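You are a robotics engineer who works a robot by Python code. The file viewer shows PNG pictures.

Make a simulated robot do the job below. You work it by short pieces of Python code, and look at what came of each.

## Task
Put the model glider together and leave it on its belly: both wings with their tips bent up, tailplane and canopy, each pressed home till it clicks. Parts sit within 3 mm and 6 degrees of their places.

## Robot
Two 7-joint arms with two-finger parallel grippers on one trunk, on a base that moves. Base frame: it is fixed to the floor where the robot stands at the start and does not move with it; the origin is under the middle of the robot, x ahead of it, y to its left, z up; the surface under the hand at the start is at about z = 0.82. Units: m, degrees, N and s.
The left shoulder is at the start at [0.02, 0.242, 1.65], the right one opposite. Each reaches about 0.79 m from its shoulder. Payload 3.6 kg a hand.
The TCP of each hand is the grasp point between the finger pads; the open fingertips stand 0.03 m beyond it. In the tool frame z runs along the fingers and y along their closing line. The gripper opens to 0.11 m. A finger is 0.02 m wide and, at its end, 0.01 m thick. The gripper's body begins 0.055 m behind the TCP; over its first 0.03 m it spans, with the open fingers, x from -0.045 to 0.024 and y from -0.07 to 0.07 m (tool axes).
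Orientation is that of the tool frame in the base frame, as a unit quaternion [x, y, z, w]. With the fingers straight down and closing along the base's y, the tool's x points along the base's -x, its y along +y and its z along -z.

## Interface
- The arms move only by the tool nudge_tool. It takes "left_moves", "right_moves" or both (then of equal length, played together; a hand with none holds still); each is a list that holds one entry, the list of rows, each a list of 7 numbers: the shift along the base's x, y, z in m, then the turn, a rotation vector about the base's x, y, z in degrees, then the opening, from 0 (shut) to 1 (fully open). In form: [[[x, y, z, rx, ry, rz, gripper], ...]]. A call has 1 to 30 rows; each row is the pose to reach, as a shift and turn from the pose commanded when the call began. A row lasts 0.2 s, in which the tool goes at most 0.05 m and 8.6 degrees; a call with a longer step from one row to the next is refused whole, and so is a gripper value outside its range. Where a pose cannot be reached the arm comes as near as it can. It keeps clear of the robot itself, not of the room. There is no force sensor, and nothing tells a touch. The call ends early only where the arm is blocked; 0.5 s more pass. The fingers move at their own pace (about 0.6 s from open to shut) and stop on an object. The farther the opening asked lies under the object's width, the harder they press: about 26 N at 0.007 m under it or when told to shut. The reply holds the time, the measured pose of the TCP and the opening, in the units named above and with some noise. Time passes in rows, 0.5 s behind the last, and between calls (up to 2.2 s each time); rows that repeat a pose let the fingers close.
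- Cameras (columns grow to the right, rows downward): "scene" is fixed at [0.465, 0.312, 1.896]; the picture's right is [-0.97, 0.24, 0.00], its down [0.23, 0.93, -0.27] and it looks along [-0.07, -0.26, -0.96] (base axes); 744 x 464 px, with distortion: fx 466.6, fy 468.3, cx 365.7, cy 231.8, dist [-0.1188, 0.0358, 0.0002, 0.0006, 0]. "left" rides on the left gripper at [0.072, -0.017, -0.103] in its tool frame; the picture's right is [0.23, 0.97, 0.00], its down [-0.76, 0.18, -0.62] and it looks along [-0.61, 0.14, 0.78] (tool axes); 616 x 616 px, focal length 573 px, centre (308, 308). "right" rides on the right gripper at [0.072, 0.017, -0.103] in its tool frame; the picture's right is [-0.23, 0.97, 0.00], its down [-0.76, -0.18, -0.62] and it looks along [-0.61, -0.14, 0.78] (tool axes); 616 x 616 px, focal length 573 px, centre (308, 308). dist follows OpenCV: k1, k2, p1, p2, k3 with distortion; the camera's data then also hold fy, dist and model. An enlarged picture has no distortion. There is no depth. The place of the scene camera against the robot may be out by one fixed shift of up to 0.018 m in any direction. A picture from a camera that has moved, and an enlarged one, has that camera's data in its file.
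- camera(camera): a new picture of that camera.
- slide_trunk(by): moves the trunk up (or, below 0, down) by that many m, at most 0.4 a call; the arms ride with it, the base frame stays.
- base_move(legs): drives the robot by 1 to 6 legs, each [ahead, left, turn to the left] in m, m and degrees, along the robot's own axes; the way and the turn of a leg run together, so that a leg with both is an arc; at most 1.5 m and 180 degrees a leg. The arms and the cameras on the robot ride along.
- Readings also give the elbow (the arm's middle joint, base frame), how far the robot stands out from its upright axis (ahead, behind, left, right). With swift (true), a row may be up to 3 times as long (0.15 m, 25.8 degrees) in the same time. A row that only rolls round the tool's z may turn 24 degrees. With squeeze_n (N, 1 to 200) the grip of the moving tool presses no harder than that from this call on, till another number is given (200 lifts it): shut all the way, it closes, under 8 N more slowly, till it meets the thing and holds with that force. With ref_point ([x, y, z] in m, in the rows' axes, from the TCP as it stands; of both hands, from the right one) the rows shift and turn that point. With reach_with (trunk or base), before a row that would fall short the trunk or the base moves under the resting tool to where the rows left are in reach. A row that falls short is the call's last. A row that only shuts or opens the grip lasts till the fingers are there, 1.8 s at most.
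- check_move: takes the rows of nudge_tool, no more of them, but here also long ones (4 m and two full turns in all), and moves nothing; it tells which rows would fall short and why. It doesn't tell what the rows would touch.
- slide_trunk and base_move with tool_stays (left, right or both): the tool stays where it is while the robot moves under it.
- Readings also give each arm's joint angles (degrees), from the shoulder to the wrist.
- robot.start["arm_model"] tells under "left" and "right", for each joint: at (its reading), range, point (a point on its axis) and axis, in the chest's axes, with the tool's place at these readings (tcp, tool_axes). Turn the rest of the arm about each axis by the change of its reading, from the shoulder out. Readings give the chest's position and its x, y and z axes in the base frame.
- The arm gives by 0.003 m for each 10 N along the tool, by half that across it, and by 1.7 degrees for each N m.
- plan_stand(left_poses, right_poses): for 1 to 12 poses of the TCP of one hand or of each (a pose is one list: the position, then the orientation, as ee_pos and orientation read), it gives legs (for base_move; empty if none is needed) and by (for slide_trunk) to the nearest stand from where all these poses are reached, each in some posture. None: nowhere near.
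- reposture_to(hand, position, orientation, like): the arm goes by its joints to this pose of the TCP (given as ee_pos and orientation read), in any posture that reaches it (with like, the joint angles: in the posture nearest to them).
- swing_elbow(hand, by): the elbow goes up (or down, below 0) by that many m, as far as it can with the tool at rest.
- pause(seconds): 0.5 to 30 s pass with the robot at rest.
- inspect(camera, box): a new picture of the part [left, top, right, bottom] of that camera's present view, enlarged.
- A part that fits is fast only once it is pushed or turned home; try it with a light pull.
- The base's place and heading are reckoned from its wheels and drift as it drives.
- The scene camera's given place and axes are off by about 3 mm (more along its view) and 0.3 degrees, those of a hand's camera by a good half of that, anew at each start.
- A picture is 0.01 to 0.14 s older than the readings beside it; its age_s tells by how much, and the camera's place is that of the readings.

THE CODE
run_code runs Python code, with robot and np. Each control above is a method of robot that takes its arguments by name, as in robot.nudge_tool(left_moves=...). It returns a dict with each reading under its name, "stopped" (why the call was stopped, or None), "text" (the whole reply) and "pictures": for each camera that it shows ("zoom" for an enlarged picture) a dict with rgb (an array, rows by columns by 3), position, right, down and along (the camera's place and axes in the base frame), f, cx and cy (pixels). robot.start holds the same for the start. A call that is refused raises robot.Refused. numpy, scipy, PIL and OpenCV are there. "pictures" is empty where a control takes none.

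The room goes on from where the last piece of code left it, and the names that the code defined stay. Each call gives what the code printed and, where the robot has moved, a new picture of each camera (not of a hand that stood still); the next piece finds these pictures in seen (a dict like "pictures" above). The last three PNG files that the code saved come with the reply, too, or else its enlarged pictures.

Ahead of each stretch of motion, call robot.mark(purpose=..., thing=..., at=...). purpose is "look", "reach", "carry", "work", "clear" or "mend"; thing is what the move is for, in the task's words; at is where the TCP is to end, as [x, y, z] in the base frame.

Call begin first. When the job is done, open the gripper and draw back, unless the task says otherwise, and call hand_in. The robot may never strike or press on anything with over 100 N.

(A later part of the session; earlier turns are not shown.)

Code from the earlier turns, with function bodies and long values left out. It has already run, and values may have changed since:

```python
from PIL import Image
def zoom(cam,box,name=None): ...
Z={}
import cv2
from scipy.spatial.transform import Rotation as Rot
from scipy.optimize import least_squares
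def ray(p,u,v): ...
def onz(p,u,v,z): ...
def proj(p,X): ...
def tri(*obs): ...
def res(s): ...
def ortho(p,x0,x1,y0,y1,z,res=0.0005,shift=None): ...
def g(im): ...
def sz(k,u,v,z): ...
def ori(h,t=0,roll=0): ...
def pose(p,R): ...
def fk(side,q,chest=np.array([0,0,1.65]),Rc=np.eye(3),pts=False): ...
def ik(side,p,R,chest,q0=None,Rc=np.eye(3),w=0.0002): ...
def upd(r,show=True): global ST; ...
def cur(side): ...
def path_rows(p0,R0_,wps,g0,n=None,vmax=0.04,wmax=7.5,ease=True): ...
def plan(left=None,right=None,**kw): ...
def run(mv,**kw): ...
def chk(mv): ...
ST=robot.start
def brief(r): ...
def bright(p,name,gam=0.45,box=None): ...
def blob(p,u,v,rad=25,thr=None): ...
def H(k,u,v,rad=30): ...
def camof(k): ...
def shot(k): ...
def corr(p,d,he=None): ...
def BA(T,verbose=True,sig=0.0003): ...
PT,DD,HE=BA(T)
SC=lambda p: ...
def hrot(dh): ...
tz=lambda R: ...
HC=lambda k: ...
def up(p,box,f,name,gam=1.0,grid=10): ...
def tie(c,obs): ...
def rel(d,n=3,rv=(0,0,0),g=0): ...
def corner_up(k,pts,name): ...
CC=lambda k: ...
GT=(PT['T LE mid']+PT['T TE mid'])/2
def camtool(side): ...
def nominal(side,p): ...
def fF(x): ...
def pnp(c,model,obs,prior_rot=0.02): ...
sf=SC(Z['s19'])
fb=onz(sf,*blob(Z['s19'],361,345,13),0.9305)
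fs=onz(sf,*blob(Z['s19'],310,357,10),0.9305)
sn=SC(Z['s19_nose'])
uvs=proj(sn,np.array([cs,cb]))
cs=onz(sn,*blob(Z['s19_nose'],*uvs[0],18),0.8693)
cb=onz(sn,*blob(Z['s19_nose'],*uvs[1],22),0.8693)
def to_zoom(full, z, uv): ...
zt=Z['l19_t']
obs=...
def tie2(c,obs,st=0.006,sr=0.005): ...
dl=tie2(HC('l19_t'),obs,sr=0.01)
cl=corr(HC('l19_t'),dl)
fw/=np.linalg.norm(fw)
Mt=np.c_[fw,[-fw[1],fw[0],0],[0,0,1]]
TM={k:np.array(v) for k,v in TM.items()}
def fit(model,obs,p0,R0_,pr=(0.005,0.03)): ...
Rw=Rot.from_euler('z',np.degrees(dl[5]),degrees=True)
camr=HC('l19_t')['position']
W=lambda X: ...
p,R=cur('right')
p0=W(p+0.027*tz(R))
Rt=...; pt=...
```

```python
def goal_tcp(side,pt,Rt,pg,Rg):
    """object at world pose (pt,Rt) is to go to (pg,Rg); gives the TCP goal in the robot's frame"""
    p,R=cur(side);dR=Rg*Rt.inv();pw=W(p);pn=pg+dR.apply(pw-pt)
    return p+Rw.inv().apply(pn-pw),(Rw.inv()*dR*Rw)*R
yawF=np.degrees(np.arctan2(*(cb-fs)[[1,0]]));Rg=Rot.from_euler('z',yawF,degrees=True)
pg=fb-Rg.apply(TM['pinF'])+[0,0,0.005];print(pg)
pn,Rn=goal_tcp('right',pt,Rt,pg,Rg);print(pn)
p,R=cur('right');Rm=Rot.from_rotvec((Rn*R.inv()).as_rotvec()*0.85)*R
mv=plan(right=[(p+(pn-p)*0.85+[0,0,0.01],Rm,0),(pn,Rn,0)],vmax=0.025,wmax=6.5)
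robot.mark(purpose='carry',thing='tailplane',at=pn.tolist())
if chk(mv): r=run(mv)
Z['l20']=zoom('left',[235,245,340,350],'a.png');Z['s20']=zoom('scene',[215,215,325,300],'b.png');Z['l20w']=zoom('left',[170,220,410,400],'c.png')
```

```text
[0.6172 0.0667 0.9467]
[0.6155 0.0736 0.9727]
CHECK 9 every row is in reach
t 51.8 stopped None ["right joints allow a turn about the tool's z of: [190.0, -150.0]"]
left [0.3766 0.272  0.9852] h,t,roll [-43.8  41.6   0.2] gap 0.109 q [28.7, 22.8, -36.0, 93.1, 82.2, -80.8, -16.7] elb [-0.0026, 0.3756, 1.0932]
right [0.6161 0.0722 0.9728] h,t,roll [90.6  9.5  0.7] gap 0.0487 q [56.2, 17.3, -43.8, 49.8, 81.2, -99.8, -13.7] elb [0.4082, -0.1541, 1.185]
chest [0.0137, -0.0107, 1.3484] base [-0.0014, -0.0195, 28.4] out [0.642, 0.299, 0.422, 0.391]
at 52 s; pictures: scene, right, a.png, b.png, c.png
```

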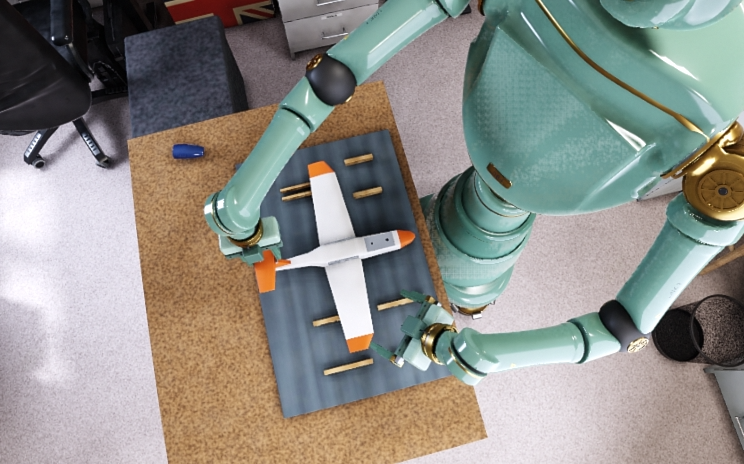

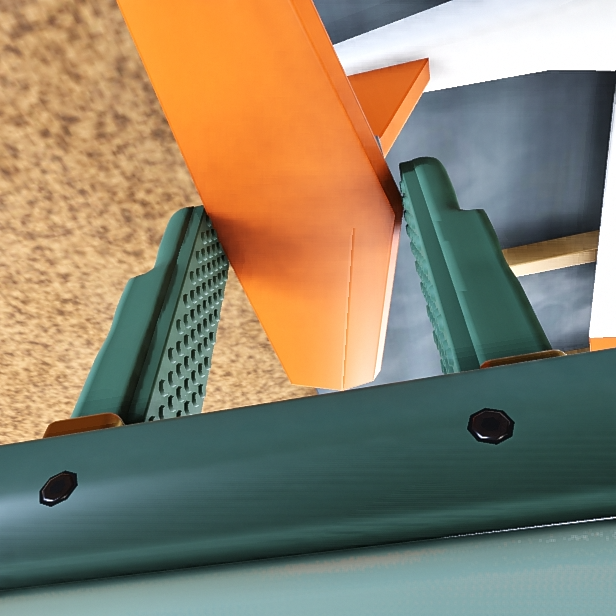

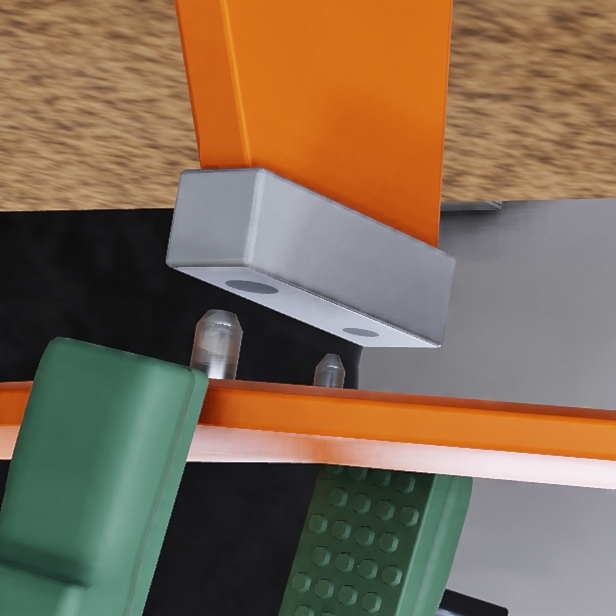

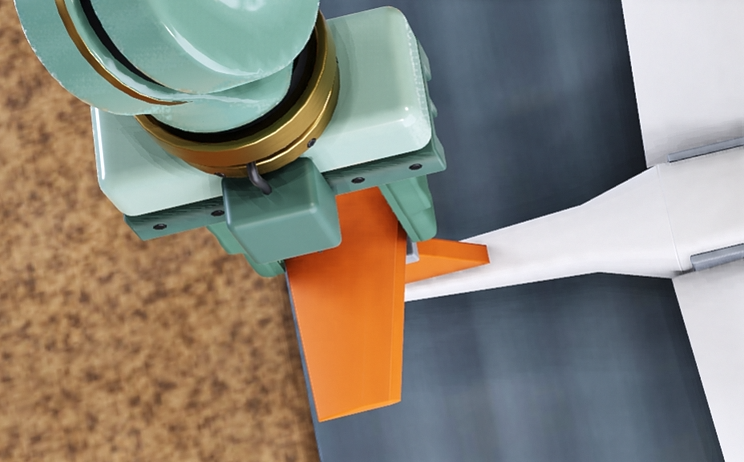

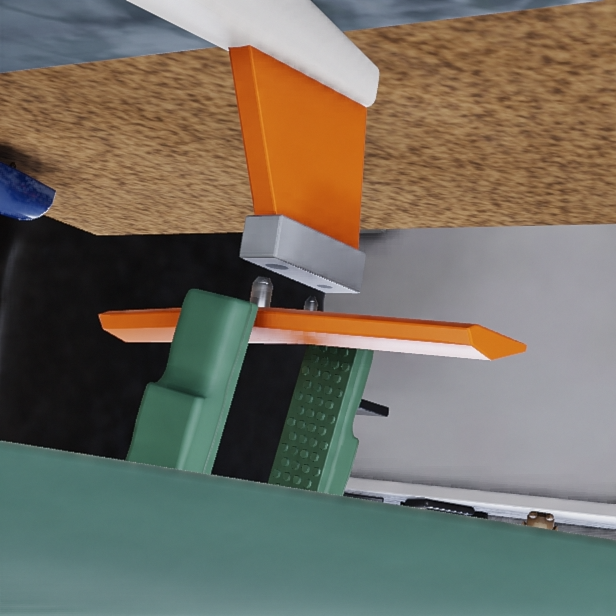

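```python
up(Z['s20'],[290,370,430,440],7,'a.png');up(Z['l20w'],[450,305,540,375],9,'b.png');up(Z['l20'],[170,260,400,400],4,'c.png')
```

```text
at 52 s; pictures: a.png, b.png, c.png
```

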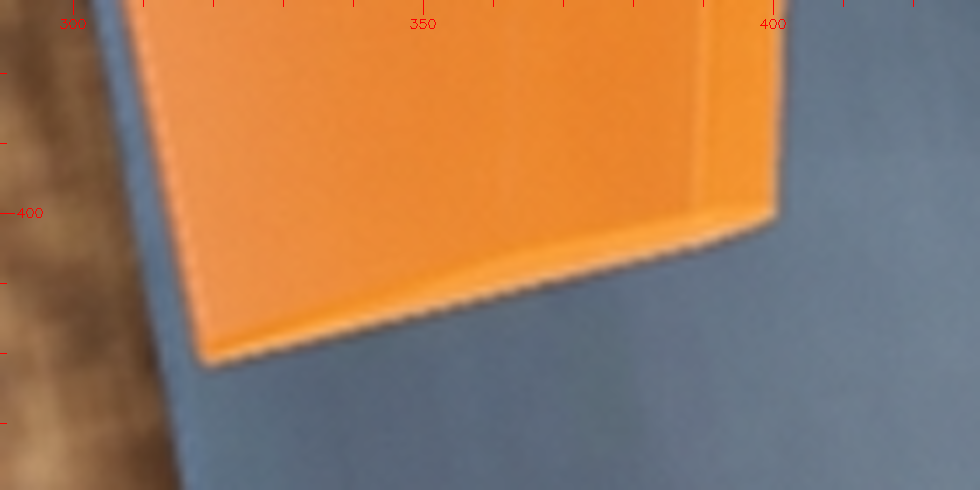

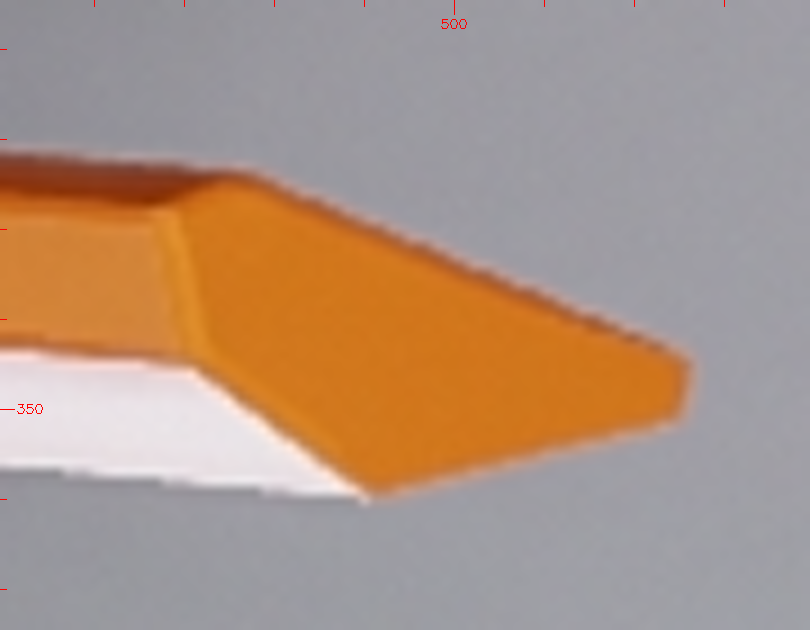

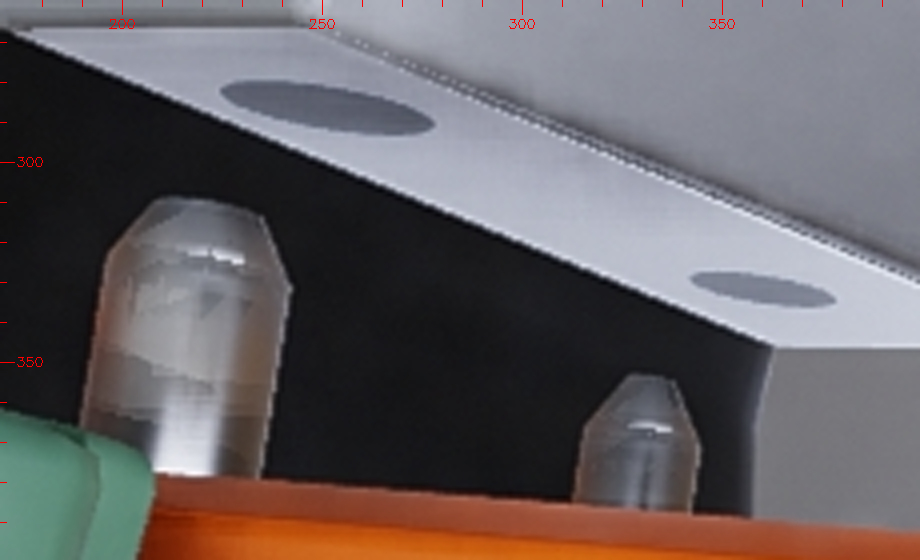

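```python
s=SC(Z['s20']);za=Z['l20']
dl2=tie2(corr(HC('l20'),dl),[(fb,(251.5,286.5)),(fs,(360.3,331.8))],st=0.001,sr=0.002)
ca=corr(corr(HC('l20'),dl),dl2);cw=corr(corr(HC('l20w'),dl),dl2)
def edgepts(p,a,b,chan,n=12,w=7):
    im=chan(p['rgb'].astype(float));a=np.array(a,float);b=np.array(b,float);d=(b-a)/np.linalg.norm(b-a);nn=np.array([-d[1],d[0]]);out=[]
    ts=np.arange(-w,w+0.01,0.25)
    for t in np.linspace(0,1,n):
        c_=a+(b-a)*t;P_=(c_+ts[:,None]*nn).astype(np.float32)
        v=cv2.remap(im.astype(np.float32),P_[:,0][None],P_[:,1][None],cv2.INTER_LINEAR)[0];gd=np.abs(np.gradient(v));gd=np.maximum(gd-0.5*gd.max(),0)
        out.append(c_+nn*(gd@ts)/gd.sum())
    return np.array(out)
org=lambda im:im[...,0]-im[...,2]
eTE=edgepts(Z['s20'],(291,290),(317,412),org);eLE=edgepts(Z['s20'],(405,305),(401,392),org)
def solve(pinfree=0.003):
    def f(x):
        Rm=Rot.from_rotvec(x[3:6])*Rg;P_=lambda k:pg+x[:3]+Rm.apply(TM[k]+([x[6],0,x[7]] if k.startswith('pin') else 0));o=[]
        for c_,k,uv,sg in [(ca,'pinF',(221,311.5),1),(ca,'pinR',(332,354.5),1),(cw,'TE far',(526,347.5),2),(cw,'LE far',(467.5,327.5),3),(cw,'LE near',(99,315),4),(s,'TE far',(318.5,421),2),(s,'LE far',(400.5,400.5),2)]:
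            X=P_(k);o+=list((proj(c_,X)[0]-uv)/c_['f']*np.linalg.norm(X-c_['position'])/0.00012/sg)
        for e,k1,k2 in [(eTE,'TE mid','TE far'),(eLE,'LE mid','LE far')]:
            a,b=proj(s,np.array([P_(k1),P_(k2)]));d=(b-a)/np.linalg.norm(b-a);o+=list(((e-a)@[-d[1],d[0]])/2.0)
        return np.r_[o,x[6]/pinfree,x[7]/0.002,x[3:6]/0.03]
    s_=least_squares(f,np.zeros(8),x_scale=0.001);x=s_.x;Rm=Rot.from_rotvec(x[3:6])*Rg
    print(x[:3]*1000,np.degrees(x[3:6]),x[6:]*1000,s_.fun.round(1))
    for k,h in (('pinF',fb),('pinR',fs)):print(k,(pg+x[:3]+Rm.apply(TM[k]+[x[6],0,x[7]])-h)*1000)
    return x,Rm
x,Rm=solve()
```

```text
tie [ 0.2559  0.3931 -0.221 ] [0.031  0.0242 0.0526] [-0.0277  0.0289  0.0385 -0.0297]
[ 0.3552 -3.4943 -1.0972] [0.0925 0.5386 0.0273] [ 1.2863 -0.4376] [-0.1  0.4  0.1 -0.4 -1.   1.1  1.1 -1.6  1.2  0.3  1.  -0.8 -1.6  0.9  0.3  0.3  0.4  0.5  0.5  0.5  0.6  0.6  0.7  0.7  0.7  0.7 -0.3 -0.3 -0.3 -0.3 -0.3
 -0.3 -0.3 -0.3 -0.3 -0.3 -0.3 -0.3  0.4 -0.2  0.1  0.3  0. ]
pinF [-1.0399 -3.4784  3.5935]
pinR [-0.941  -3.4723  3.3678]
at 52 s; pictures: none, as the robot has not moved
```

```python
robot.mark(purpose='carry',thing='tailplane',at=(cur('right')[0]+[0.001,0.0035,-0.015]).tolist())
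r=run({'right_moves':[rel([0.0009,0.0035,-0.0018],2)]})
Z['l21']=zoom('left',[235,245,340,350]);Z['s21']=zoom('scene',[215,215,325,300]);Z['l21w']=zoom('left',[170,220,410,400])
up(Z['l21'],[170,260,400,400],4,'c.png');up(Z['s21'],[290,370,430,440],7,'a.png')
```

```text
t 52.6 stopped None ["right joints allow a turn about the tool's z of: [190.0, -150.0]"]
left [0.3767 0.2722 0.9851] h,t,roll [-43.8  41.6   0.2] gap 0.109 q [28.7, 22.8, -36.0, 93.1, 82.2, -80.8, -16.7] elb [-0.0026, 0.3756, 1.0932]
right [0.6178 0.0742 0.9711] h,t,roll [90.5  9.5  0.7] gap 0.0487 q [56.7, 16.5, -43.9, 48.1, 80.7, -99.0, -14.4] elb [0.4076, -0.1507, 1.188]
chest [0.0137, -0.0105, 1.3484] base [-0.0014, -0.0195, 28.4] out [0.645, 0.299, 0.422, 0.386]
at 53 s; pictures: scene, right, c.png, a.png
```

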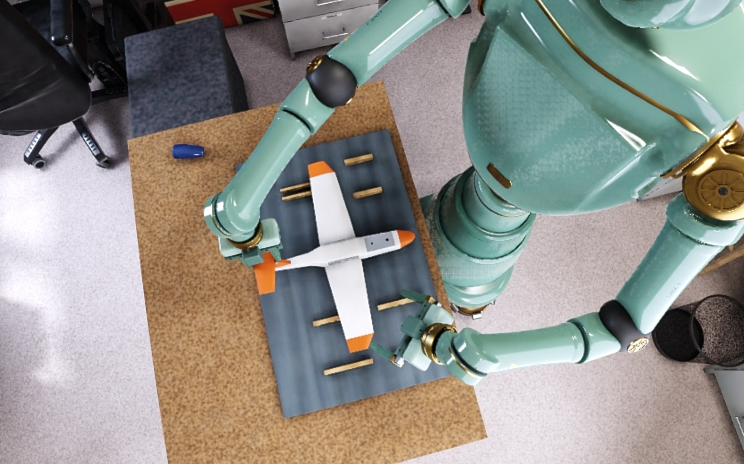

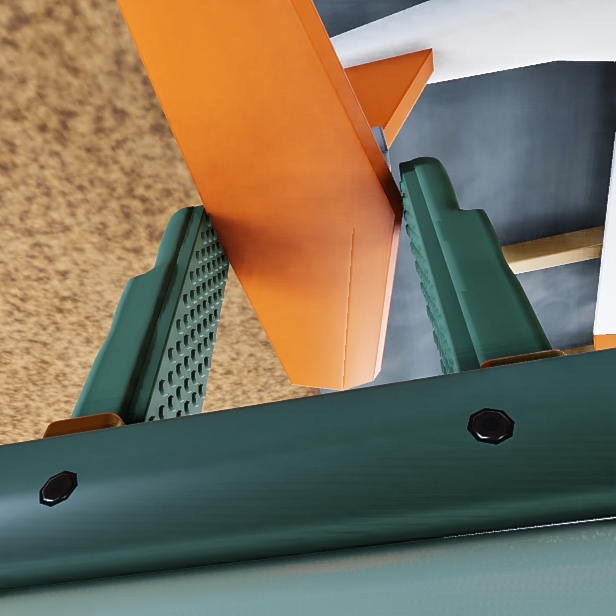

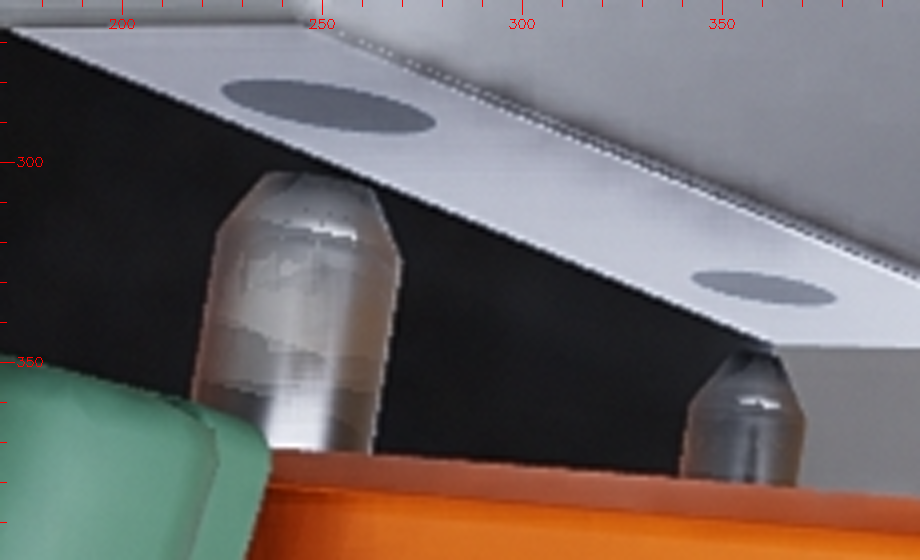

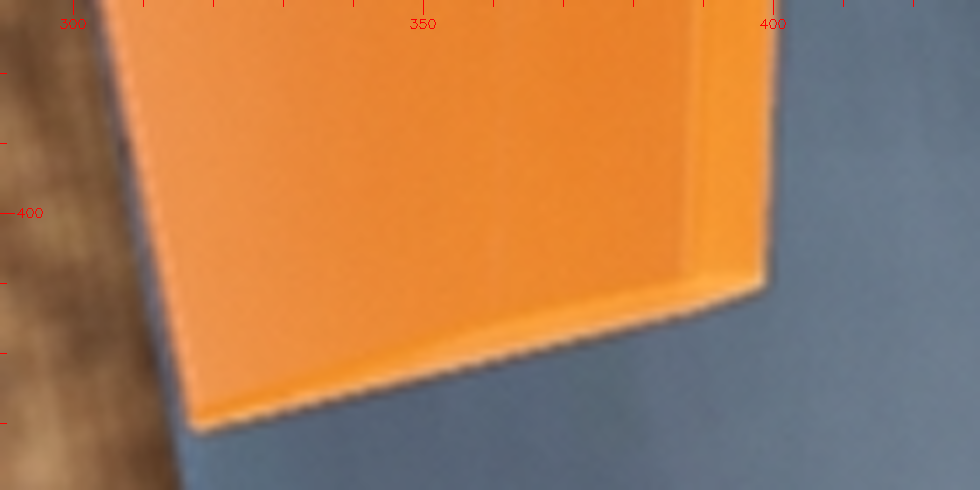

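```python
robot.mark(purpose='work',thing='tailplane',at=(cur('right')[0]+[0,0,-0.012]).tolist())
r=run({'right_moves':[rel([0,0,-0.0065],3)]})
Z['l22']=zoom('left',[235,245,340,350],'a.png');Z['s22']=zoom('scene',[215,215,325,300]);Z['l22w']=zoom('left',[170,220,410,400],'b.png')
```

```text
t 53.7 stopped None ["right joints allow a turn about the tool's z of: [190.0, -150.0]"]
left [0.3767 0.2722 0.985 ] h,t,roll [-43.8  41.6   0.2] gap 0.109 q [28.7, 22.8, -36.0, 93.1, 82.2, -80.8, -16.7] elb [-0.0026, 0.3756, 1.0932]
right [0.6164 0.0771 0.9634] h,t,roll [90.5  9.5  0.7] gap 0.0487 q [56.6, 16.0, -44.1, 46.8, 80.0, -97.7, -15.5] elb [0.4062, -0.149, 1.1857]
chest [0.0138, -0.0105, 1.3484] base [-0.0014, -0.0195, 28.4] out [0.645, 0.299, 0.422, 0.383]
at 54 s; pictures: scene, right, a.png, b.png
```

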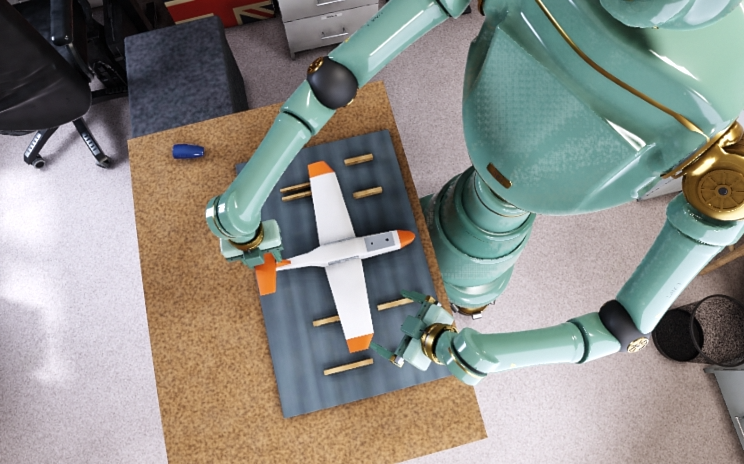

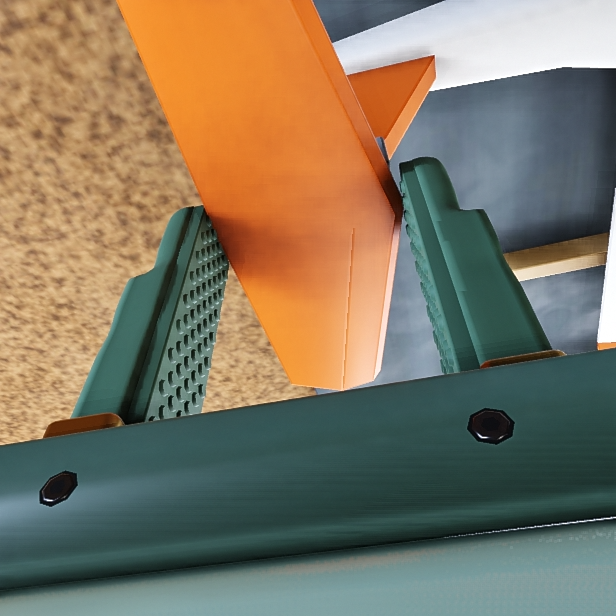

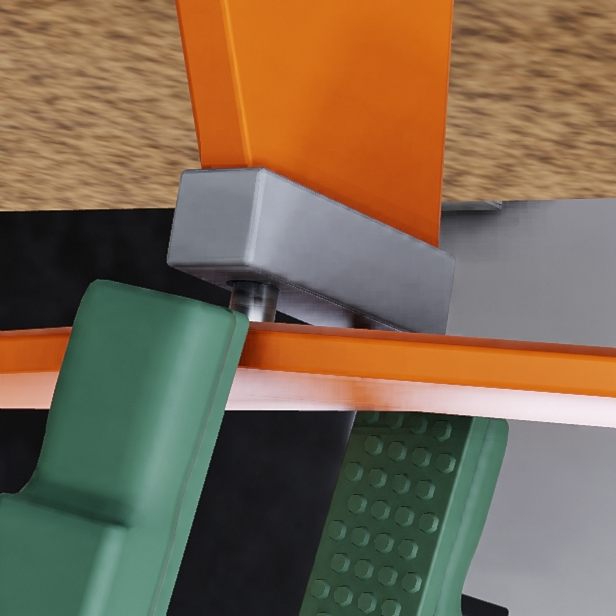

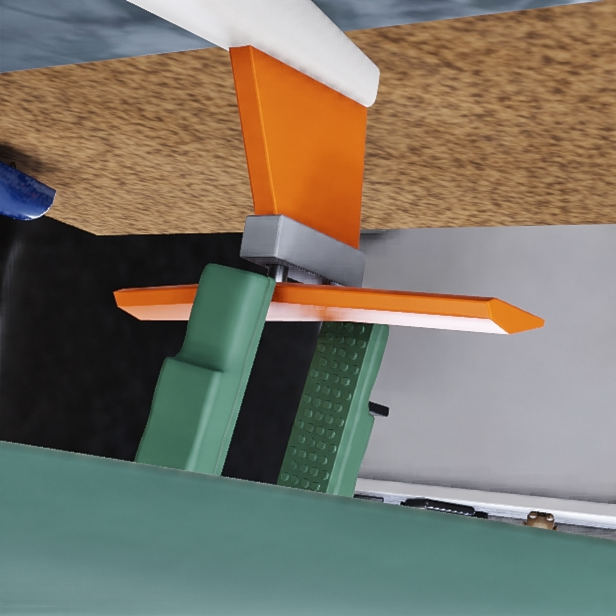

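```python
Wi=lambda X:Rw.inv().apply(X-camr-dl[:3])+camr
RH=ori(-45,10);tipw=np.array([0.376,0.0675,0.8693+0.0017]);PH=Wi(tipw)-0.03*tz(RH);print(PH)
mv=plan(left=[(PH+[0,0.03,0.05],ori(-45,14),0.05),(PH+[0,0,0.015],RH,0),(PH+[0,0,0.004],RH,0)],vmax=0.03,wmax=6)
p,R=cur('left');last=mv['left_moves'][0][-1];mv['left_moves'][0]+=[[*last[:2],last[2]-0.004,*last[3:]],[*last[:2],last[2]-0.008,*last[3:]]]
robot.mark(purpose='reach',thing='fuselage',at=PH.tolist())
if chk(mv): r=run(mv)
Z['s23']=zoom('scene',[215,215,325,300],'a.png')
```

```text
[0.3731 0.0786 0.9001]
CHECK 11 every row is in reach
t 56.2 stopped None ["left joints allow a turn about the tool's z of: [200.0, -50.0]"]
left [0.3724 0.0799 0.9   ] h,t,roll [-45.   10.4  -0. ] gap 0.0 q [35.8, -5.2, -63.4, 72.9, 60.2, -100.1, 18.9] elb [0.1, 0.2483, 1.0994]
right [0.6163 0.0756 0.9656] h,t,roll [90.5  9.5  0.7] gap 0.0487 q [56.6, 16.1, -44.0, 46.9, 80.0, -97.7, -15.5] elb [0.4086, -0.1481, 1.187]
chest [0.0127, -0.011, 1.348] base [-0.0014, -0.0195, 28.4] out [0.644, 0.299, 0.3, 0.383]
at 56 s; pictures: scene, left, a.png
```

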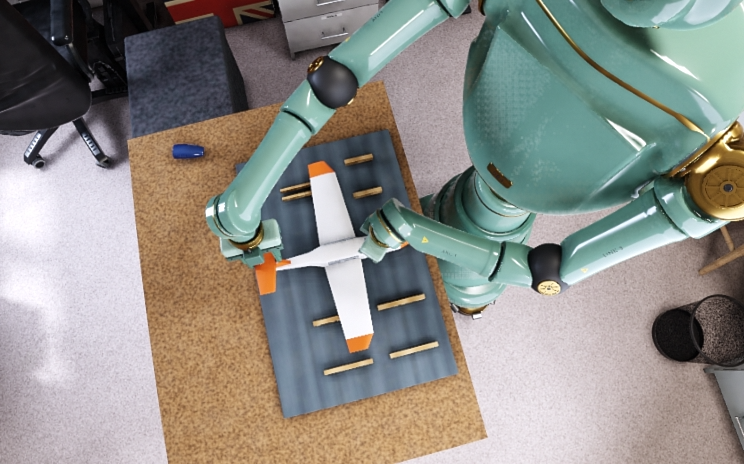

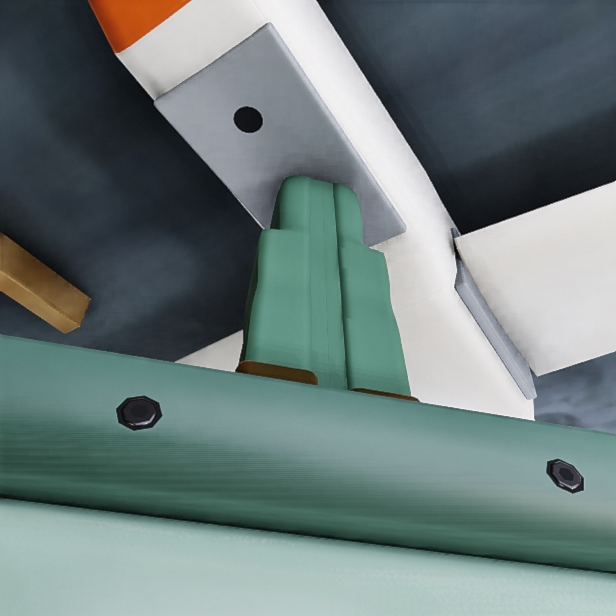

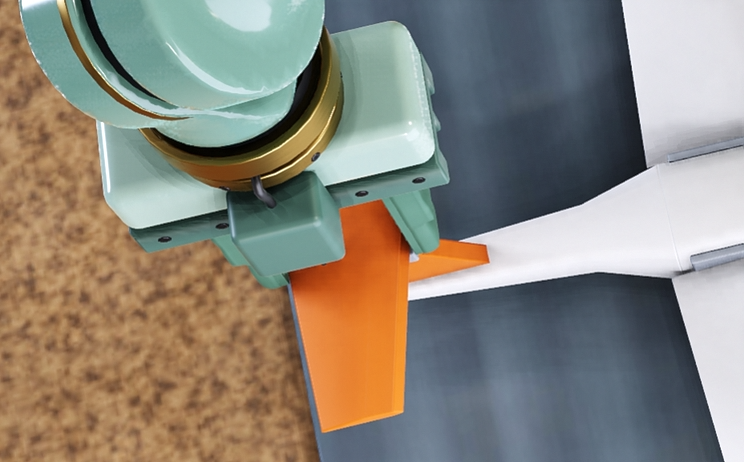

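```python
Z['r23']=zoom('right',[250,0,550,300]);Z['l23']=zoom('left',[0,0,616,616])
robot.mark(purpose='work',thing='tailplane',at=(cur('right')[0]+[0,0,-0.0065]).tolist())
r=run({'right_moves':[rel([0,0,-0.012],5)],'left_moves':[rel([0,0,-0.0015],5)]})
Z['r24']=zoom('right',[250,0,550,300]);Z['s24']=zoom('scene',[215,215,325,300],'a.png')
Image.fromarray(np.hstack([Z['r23']['rgb'],Z['r24']['rgb']])).save('b.png')
```

```text
t 57.3 stopped None ["left joints allow a turn about the tool's z of: [200.0, -50.0]", "right joints allow a turn about the tool's z of: [190.0, -150.0]"]
left [0.3723 0.0797 0.8999] h,t,roll [-44.9  10.4   0.2] gap 0.0 q [35.8, -5.3, -63.4, 72.6, 60.0, -99.8, 18.8] elb [0.1002, 0.2482, 1.0964]
right [0.6162 0.0769 0.9595] h,t,roll [90.5  9.6  0.3] gap 0.0487 q [56.5, 15.4, -44.3, 45.2, 78.7, -95.7, -17.1] elb [0.4059, -0.1458, 1.1832]
chest [0.0108, -0.0118, 1.3491] base [-0.0014, -0.0195, 28.4] out [0.644, 0.299, 0.3, 0.379]
at 57 s; pictures: scene, right, a.png, b.png
```

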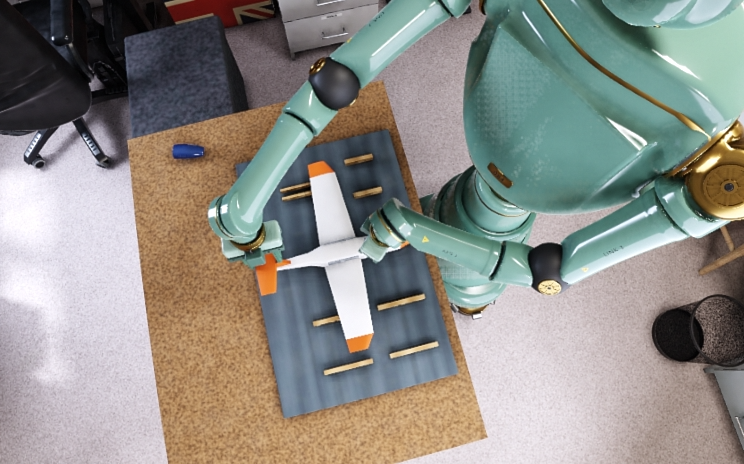

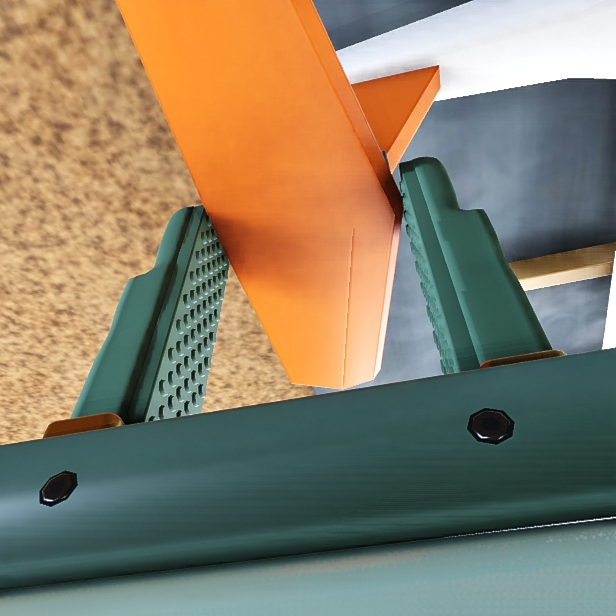

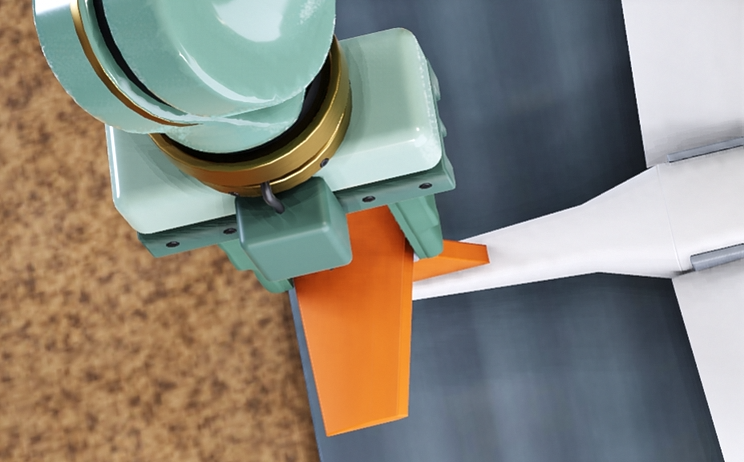

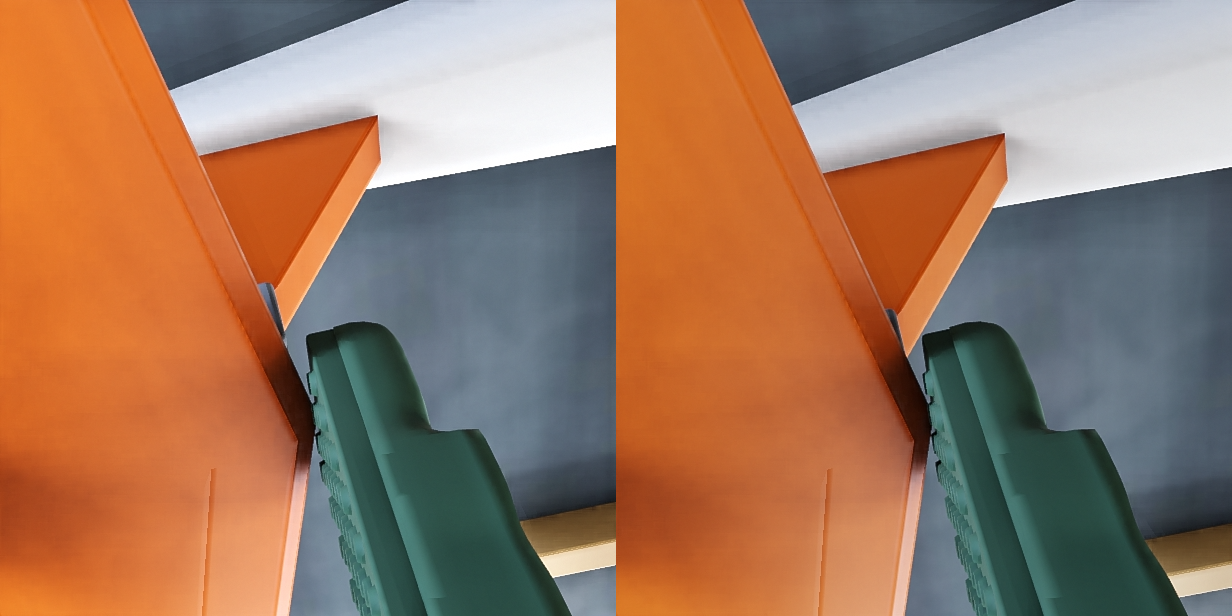

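```python
robot.mark(purpose='work',thing='tailplane',at=(cur('right')[0]+[0,0,0.002]).tolist())
r=run({'right_moves':[rel([0,0,0.0085],4)]})
Z['r25']=zoom('right',[250,0,550,300]);Z['s25']=zoom('scene',[215,215,325,300],'a.png')
Image.fromarray(np.hstack([Z['r24']['rgb'],Z['r25']['rgb']])).save('b.png')
```

```text
t 58.4 stopped None ["right joints allow a turn about the tool's z of: [190.0, -150.0]"]
left [0.3723 0.0795 0.9001] h,t,roll [-44.8  10.1   0.1] gap 0.0 q [35.8, -5.3, -63.3, 72.9, 60.3, -100.3, 19.1] elb [0.1003, 0.2506, 1.0967]
right [0.615  0.0747 0.9588] h,t,roll [90.7  9.5  0. ] gap 0.0487 q [56.0, 16.0, -44.3, 47.1, 78.8, -96.4, -16.0] elb [0.4053, -0.1502, 1.1829]
chest [0.0119, -0.0108, 1.3487] base [-0.0014, -0.0194, 28.4] out [0.643, 0.299, 0.3, 0.383]
at 58 s; pictures: scene, a.png, b.png
```

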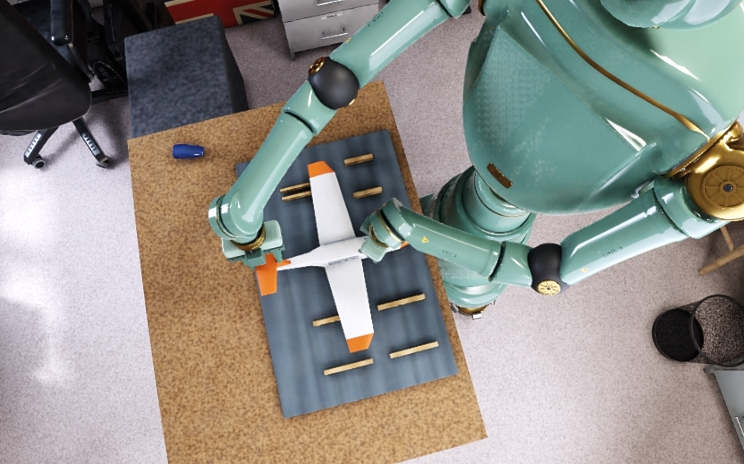

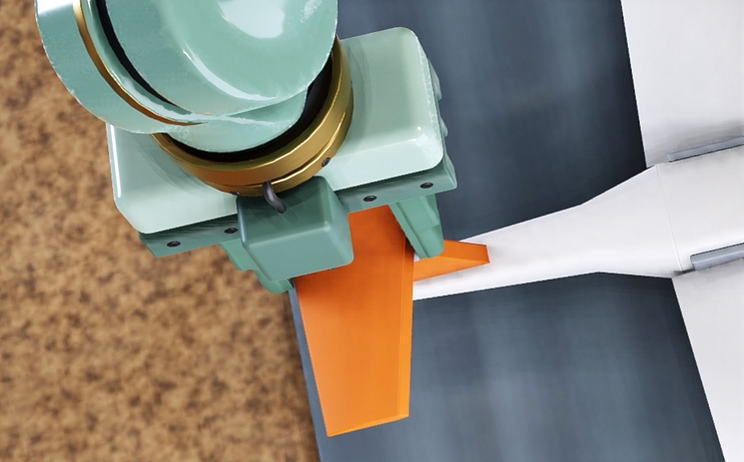

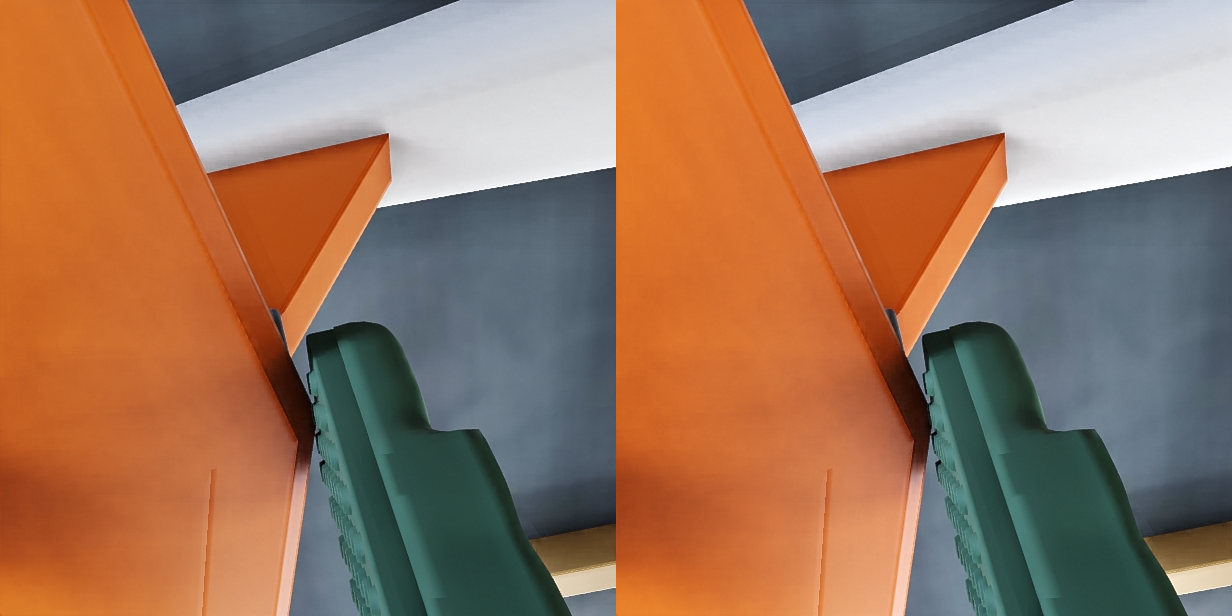

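```python
Rc=np.array(ST['chest axes']).T;print(Rc)
for nm,q,ch,ee in [('free',[56.6,16.0,-44.1,46.8,80.0,-97.7,-15.5],[0.0138,-0.0105,1.3484],[0.6164,0.0771,0.9634]),('free2',[56.6,16.1,-44.0,46.9,80.0,-97.7,-15.5],[0.0127,-0.011,1.348],[0.6163,0.0756,0.9656]),
  ('press',[56.5,15.4,-44.3,45.2,78.7,-95.7,-17.1],[0.0108,-0.0118,1.3491],[0.6162,0.0769,0.9595]),('pull',ST['right_joint angles'],ST['chest position'],ST['right_ee_pos'])]:
    a,b=fk('right',q,np.array(ch),Rc);print(nm,a,(a-ee)*1000)
```

```text
[[ 0.8777 -0.4778  0.0365]
 [ 0.4774  0.8784  0.02  ]
 [-0.0416 -0.0001  0.9991]]
free [0.6177 0.0762 0.9657] [ 1.3051 -0.8505  2.3362]
free2 [0.6173 0.0753 0.966 ] [ 1.021  -0.3177  0.4063]
press [0.6159 0.0756 0.9591] [-0.3259 -1.3333 -0.3839]
pull [0.6154 0.0761 0.9609] [0.4028 1.3873 2.1339]
at 58 s; pictures: none, as the robot has not moved
```

```python
r=run({'right_moves':[rel([0,0,0.0025],2)]})
Z['r26']=zoom('right',[250,0,550,300]);Z['s26']=zoom('scene',[215,215,325,300],'a.png')
Image.fromarray(np.hstack([Z['r24']['rgb'],Z['r26']['rgb']])).save('b.png')
```

```text
t 59.1 stopped None ["right joints allow a turn about the tool's z of: [190.0, -150.0]"]
left [0.3722 0.0794 0.9007] h,t,roll [-44.9  10.2   0.2] gap 0.0 q [35.8, -5.3, -63.4, 72.9, 60.3, -100.4, 19.2] elb [0.1003, 0.2506, 1.0967]
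right [0.6155 0.0757 0.9616] h,t,roll [90.7  9.4  0.1] gap 0.0487 q [56.0, 16.2, -44.2, 47.7, 79.1, -97.1, -15.4] elb [0.4077, -0.1493, 1.1802]
chest [0.0114, -0.0108, 1.3488] base [-0.0014, -0.0195, 28.4] out [0.643, 0.299, 0.3, 0.384]
at 59 s; pictures: scene, right, a.png, b.png
```

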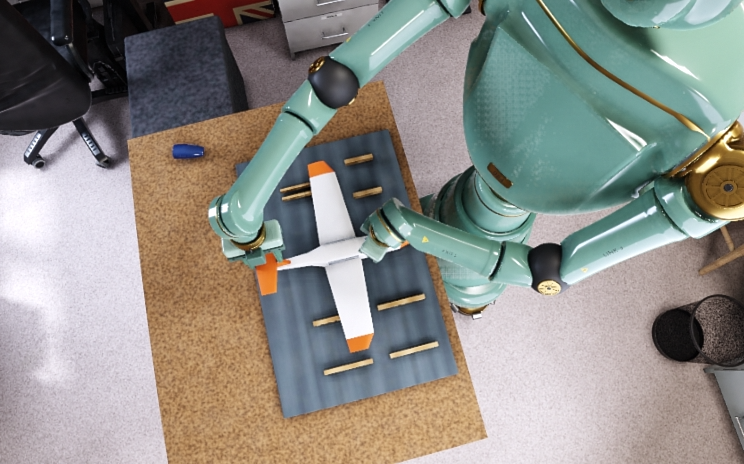

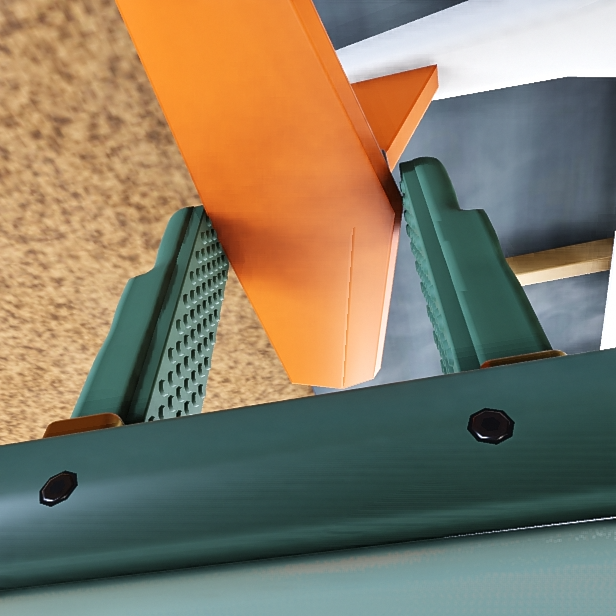

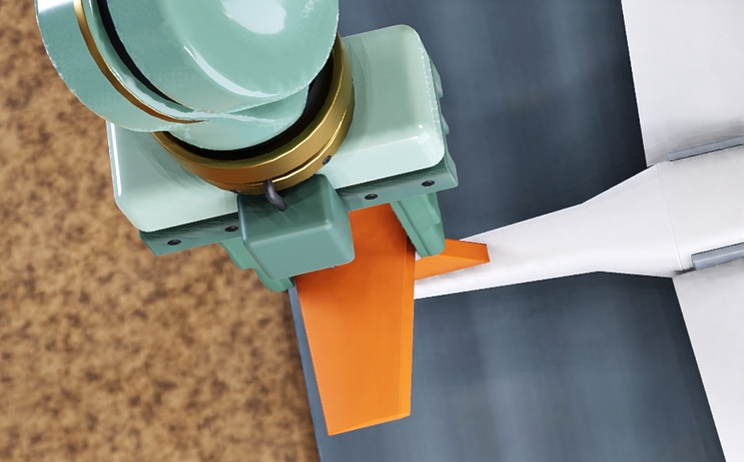

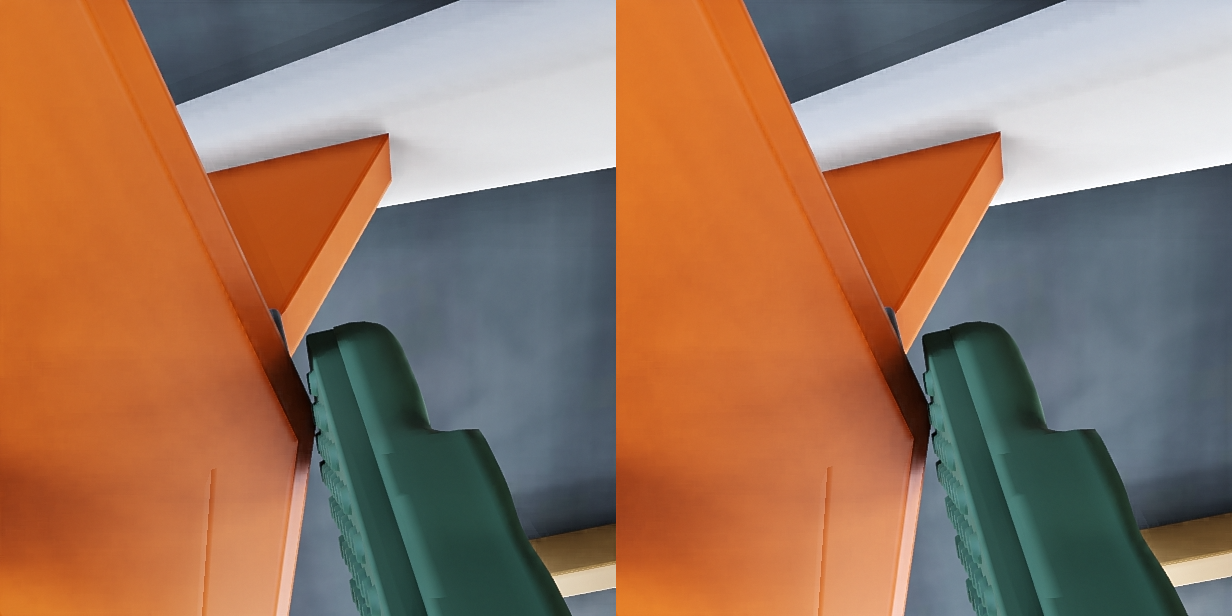

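```python
robot.mark(purpose='clear',thing='tailplane',at=(cur('right')[0]+[0,-0.01,0.05]).tolist())
r=run({'right_moves':[[[0,0,-0.002,0,0,0,0],[0,0,-0.0035,0,0,0,0],[0,0,-0.0035,0,0,0,0.62]]]})
cfm=(PT['can front left']+PT['can front right'])/2;e=PT['can front left']-PT['can front right'];e[2]=0;e/=np.linalg.norm(e);ca_=np.array([e[1],-e[0],0]);hC=np.degrees(np.arctan2(ca_[1],ca_[0]))+1.27
GC=Wi(cfm+0.048*ca_);GC[2]=0.831;print(GC,hC)
def direct(side,p1,R1,g_=0.6):
    p,R=cur(side);return [float(v) for v in np.r_[np.array(p1)-p,np.degrees((R1*R.inv()).as_rotvec()),g_]]
for t in (15,20,25,30):
    R1=ori(hC,t);print(t,robot.check_move(right_moves=[[direct('right',[0.65,-0.15,1.0],ori(30,t)),direct('right',GC-0.03*tz(R1),R1)]])['text'])
    print('   ',robot.plan_stand(right_poses=[pose(GC-0.03*tz(R1),R1)])['text'].replace('\n',' '))
```

```text
t 60.1 stopped None ["right joints allow a turn about the tool's z of: [190.0, -150.0]"]
left [0.3736 0.0789 0.9014] h,t,roll [-44.8  10.2  -0. ] gap 0.0 q [35.8, -5.4, -63.4, 72.8, 60.2, -100.2, 19.0] elb [0.1006, 0.2472, 1.0988]
right [0.6155 0.0758 0.961 ] h,t,roll [90.6  9.4  0.3] gap 0.0674 q [56.1, 16.0, -44.1, 47.0, 79.2, -96.9, -15.9] elb [0.4043, -0.1491, 1.1853]
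chest [0.0116, -0.0108, 1.3489] base [-0.0013, -0.0195, 28.4] out [0.643, 0.299, 0.3, 0.383]
[ 0.7948 -0.2718  0.831 ] -11.509820582997792
15 right hand would fall short: row 2 (row 2: the arm is stretched; short by 0.081 m and 14.0 degrees; the last pose is in reach with the trunk moved by -0.25 m; with reach_with the robot looks for a place from which the rows are in reach)
    legs: [] by: -0.4
20 right hand would fall short: row 2 (row 2: the arm is stretched; short by 0.064 m and 11.0 degrees; the last pose is in reach with the trunk moved by -0.2 m; with reach_with the robot looks for a place from which the rows are in reach)
    legs: [] by: -0.4
25 right hand would fall short: row 2 (row 2: the arm is stretched; short by 0.049 m and 9.0 degrees; the last pose is in reach with the trunk moved by -0.15 m; with reach_with the robot looks for a place from which the rows are in reach)
    legs: [] by: -0.3
30 right hand would fall short: row 2 (row 2: the arm is stretched; short by 0.036 m and 7.0 degrees; the last pose is in reach with the trunk moved by -0.15 m; with reach_with the robot looks for a place from which the rows are in reach)
    legs: [] by: -0.3
at 60 s; pictures: scene, right
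```

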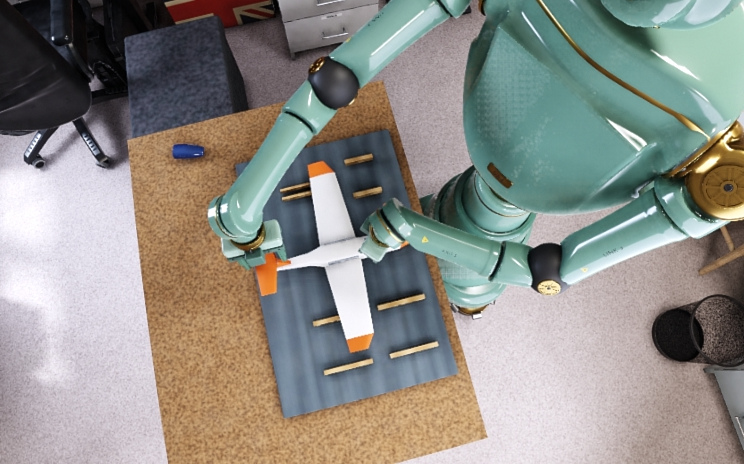

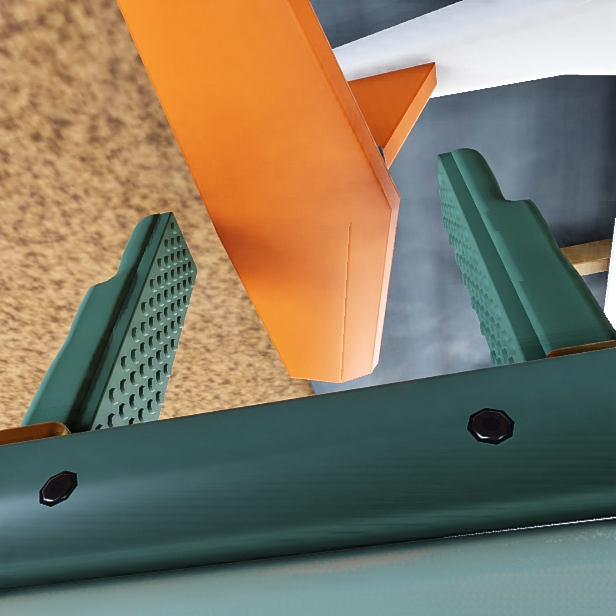

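```python
seat=Wi(np.array([0.373,0.0675,0.872]))
for t in (20,25):
    R1=ori(1,t);print(t,robot.check_move(right_moves=[[direct('right',[0.65,-0.15,1.0],ori(30,t)),direct('right',[0.5,-0.1,0.98],R1),direct('right',seat-0.03*tz(R1)+[0,0,0.03],R1),direct('right',seat-0.03*tz(R1),R1)]])['text'])
RC=ori(hC,23);RV=ori(-68,45);PV=Wi(np.array([0.36,0.26,0.95]))
pl,Rl=cur('left');pr,Rr_=cur('right')
mv=plan(left=[(pl+[0,0.005,0.035],Rl,0.2),(PV,RV,1.0)],
        right=[(pr+[0,-0.006,0.04],Rr_,0.62),([0.645,-0.06,1.045],ori(55,15),0.6),([0.70,-0.25,1.075],RC,0.55)],vmax=0.035)
chk(mv)
```

```text
20 right hand would fall short: row 3, 4 (row 3: the arm would meet the other arm; short by 0.082 m and 0.0 degrees; the last pose is in reach with the trunk moved by -0.25 m; with reach_with the robot looks for a place from which the rows are in reach)
25 right hand would fall short: row 3, 4 (row 3: the arm would meet the other arm; short by 0.082 m and 0.0 degrees; the last pose is in reach with the trunk moved by 0.15 m; with reach_with the robot looks for a place from which the rows are in reach)
CHECK 16 every row is in reach
at 60 s; pictures: scene
```

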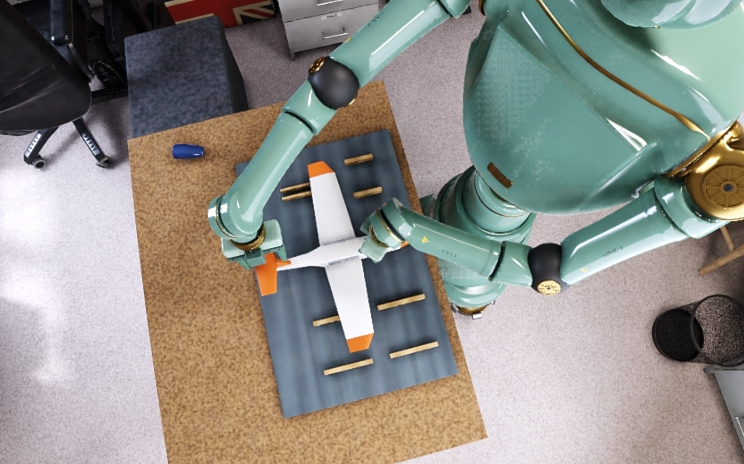

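```python
robot.mark(purpose='reach',thing='canopy',at=(GC-0.03*tz(RC)).tolist())
r=run(mv)
Z['l27']=zoom('left',[380,180,616,416],'a.png');Z['r27']=zoom('right',[150,0,450,300],'b.png');Z['s27']=zoom('scene',[235,200,430,330],'c.png')
for t in (20,25):
    R1=ori(1,t);print(t,robot.check_move(right_moves=[[direct('right',[0.5,-0.1,0.98],R1),direct('right',seat-0.03*tz(R1)+[0,0,0.03],R1),direct('right',seat-0.03*tz(R1),R1)]])['text'])
```

```text
t 64.5 stopped None ["left joints allow a turn about the tool's z of: [120.0, -260.0]", "right joints allow a turn about the tool's z of: [200.0, -250.0]"]
left [0.3549 0.2661 0.9424] h,t,roll [-68.3  45.2   0.2] gap 0.1098 q [32.0, 21.0, -37.9, 76.6, 102.5, -89.1, -48.0] elb [0.0167, 0.3735, 1.0988]
right [ 0.7014 -0.2478  1.0747] h,t,roll [-11.6  22.8   0.5] gap 0.0608 q [38.4, 57.6, -26.5, 81.6, 76.5, -99.5, 77.1] elb [0.377, -0.3796, 1.2192]
chest [0.0126, -0.0112, 1.3479] base [-0.0014, -0.0195, 28.4] out [0.548, 0.299, 0.414, 0.582]
20 every row is in reach
25 every row is in reach
at 65 s; pictures: scene, right, left, a.png, b.png, c.png
```

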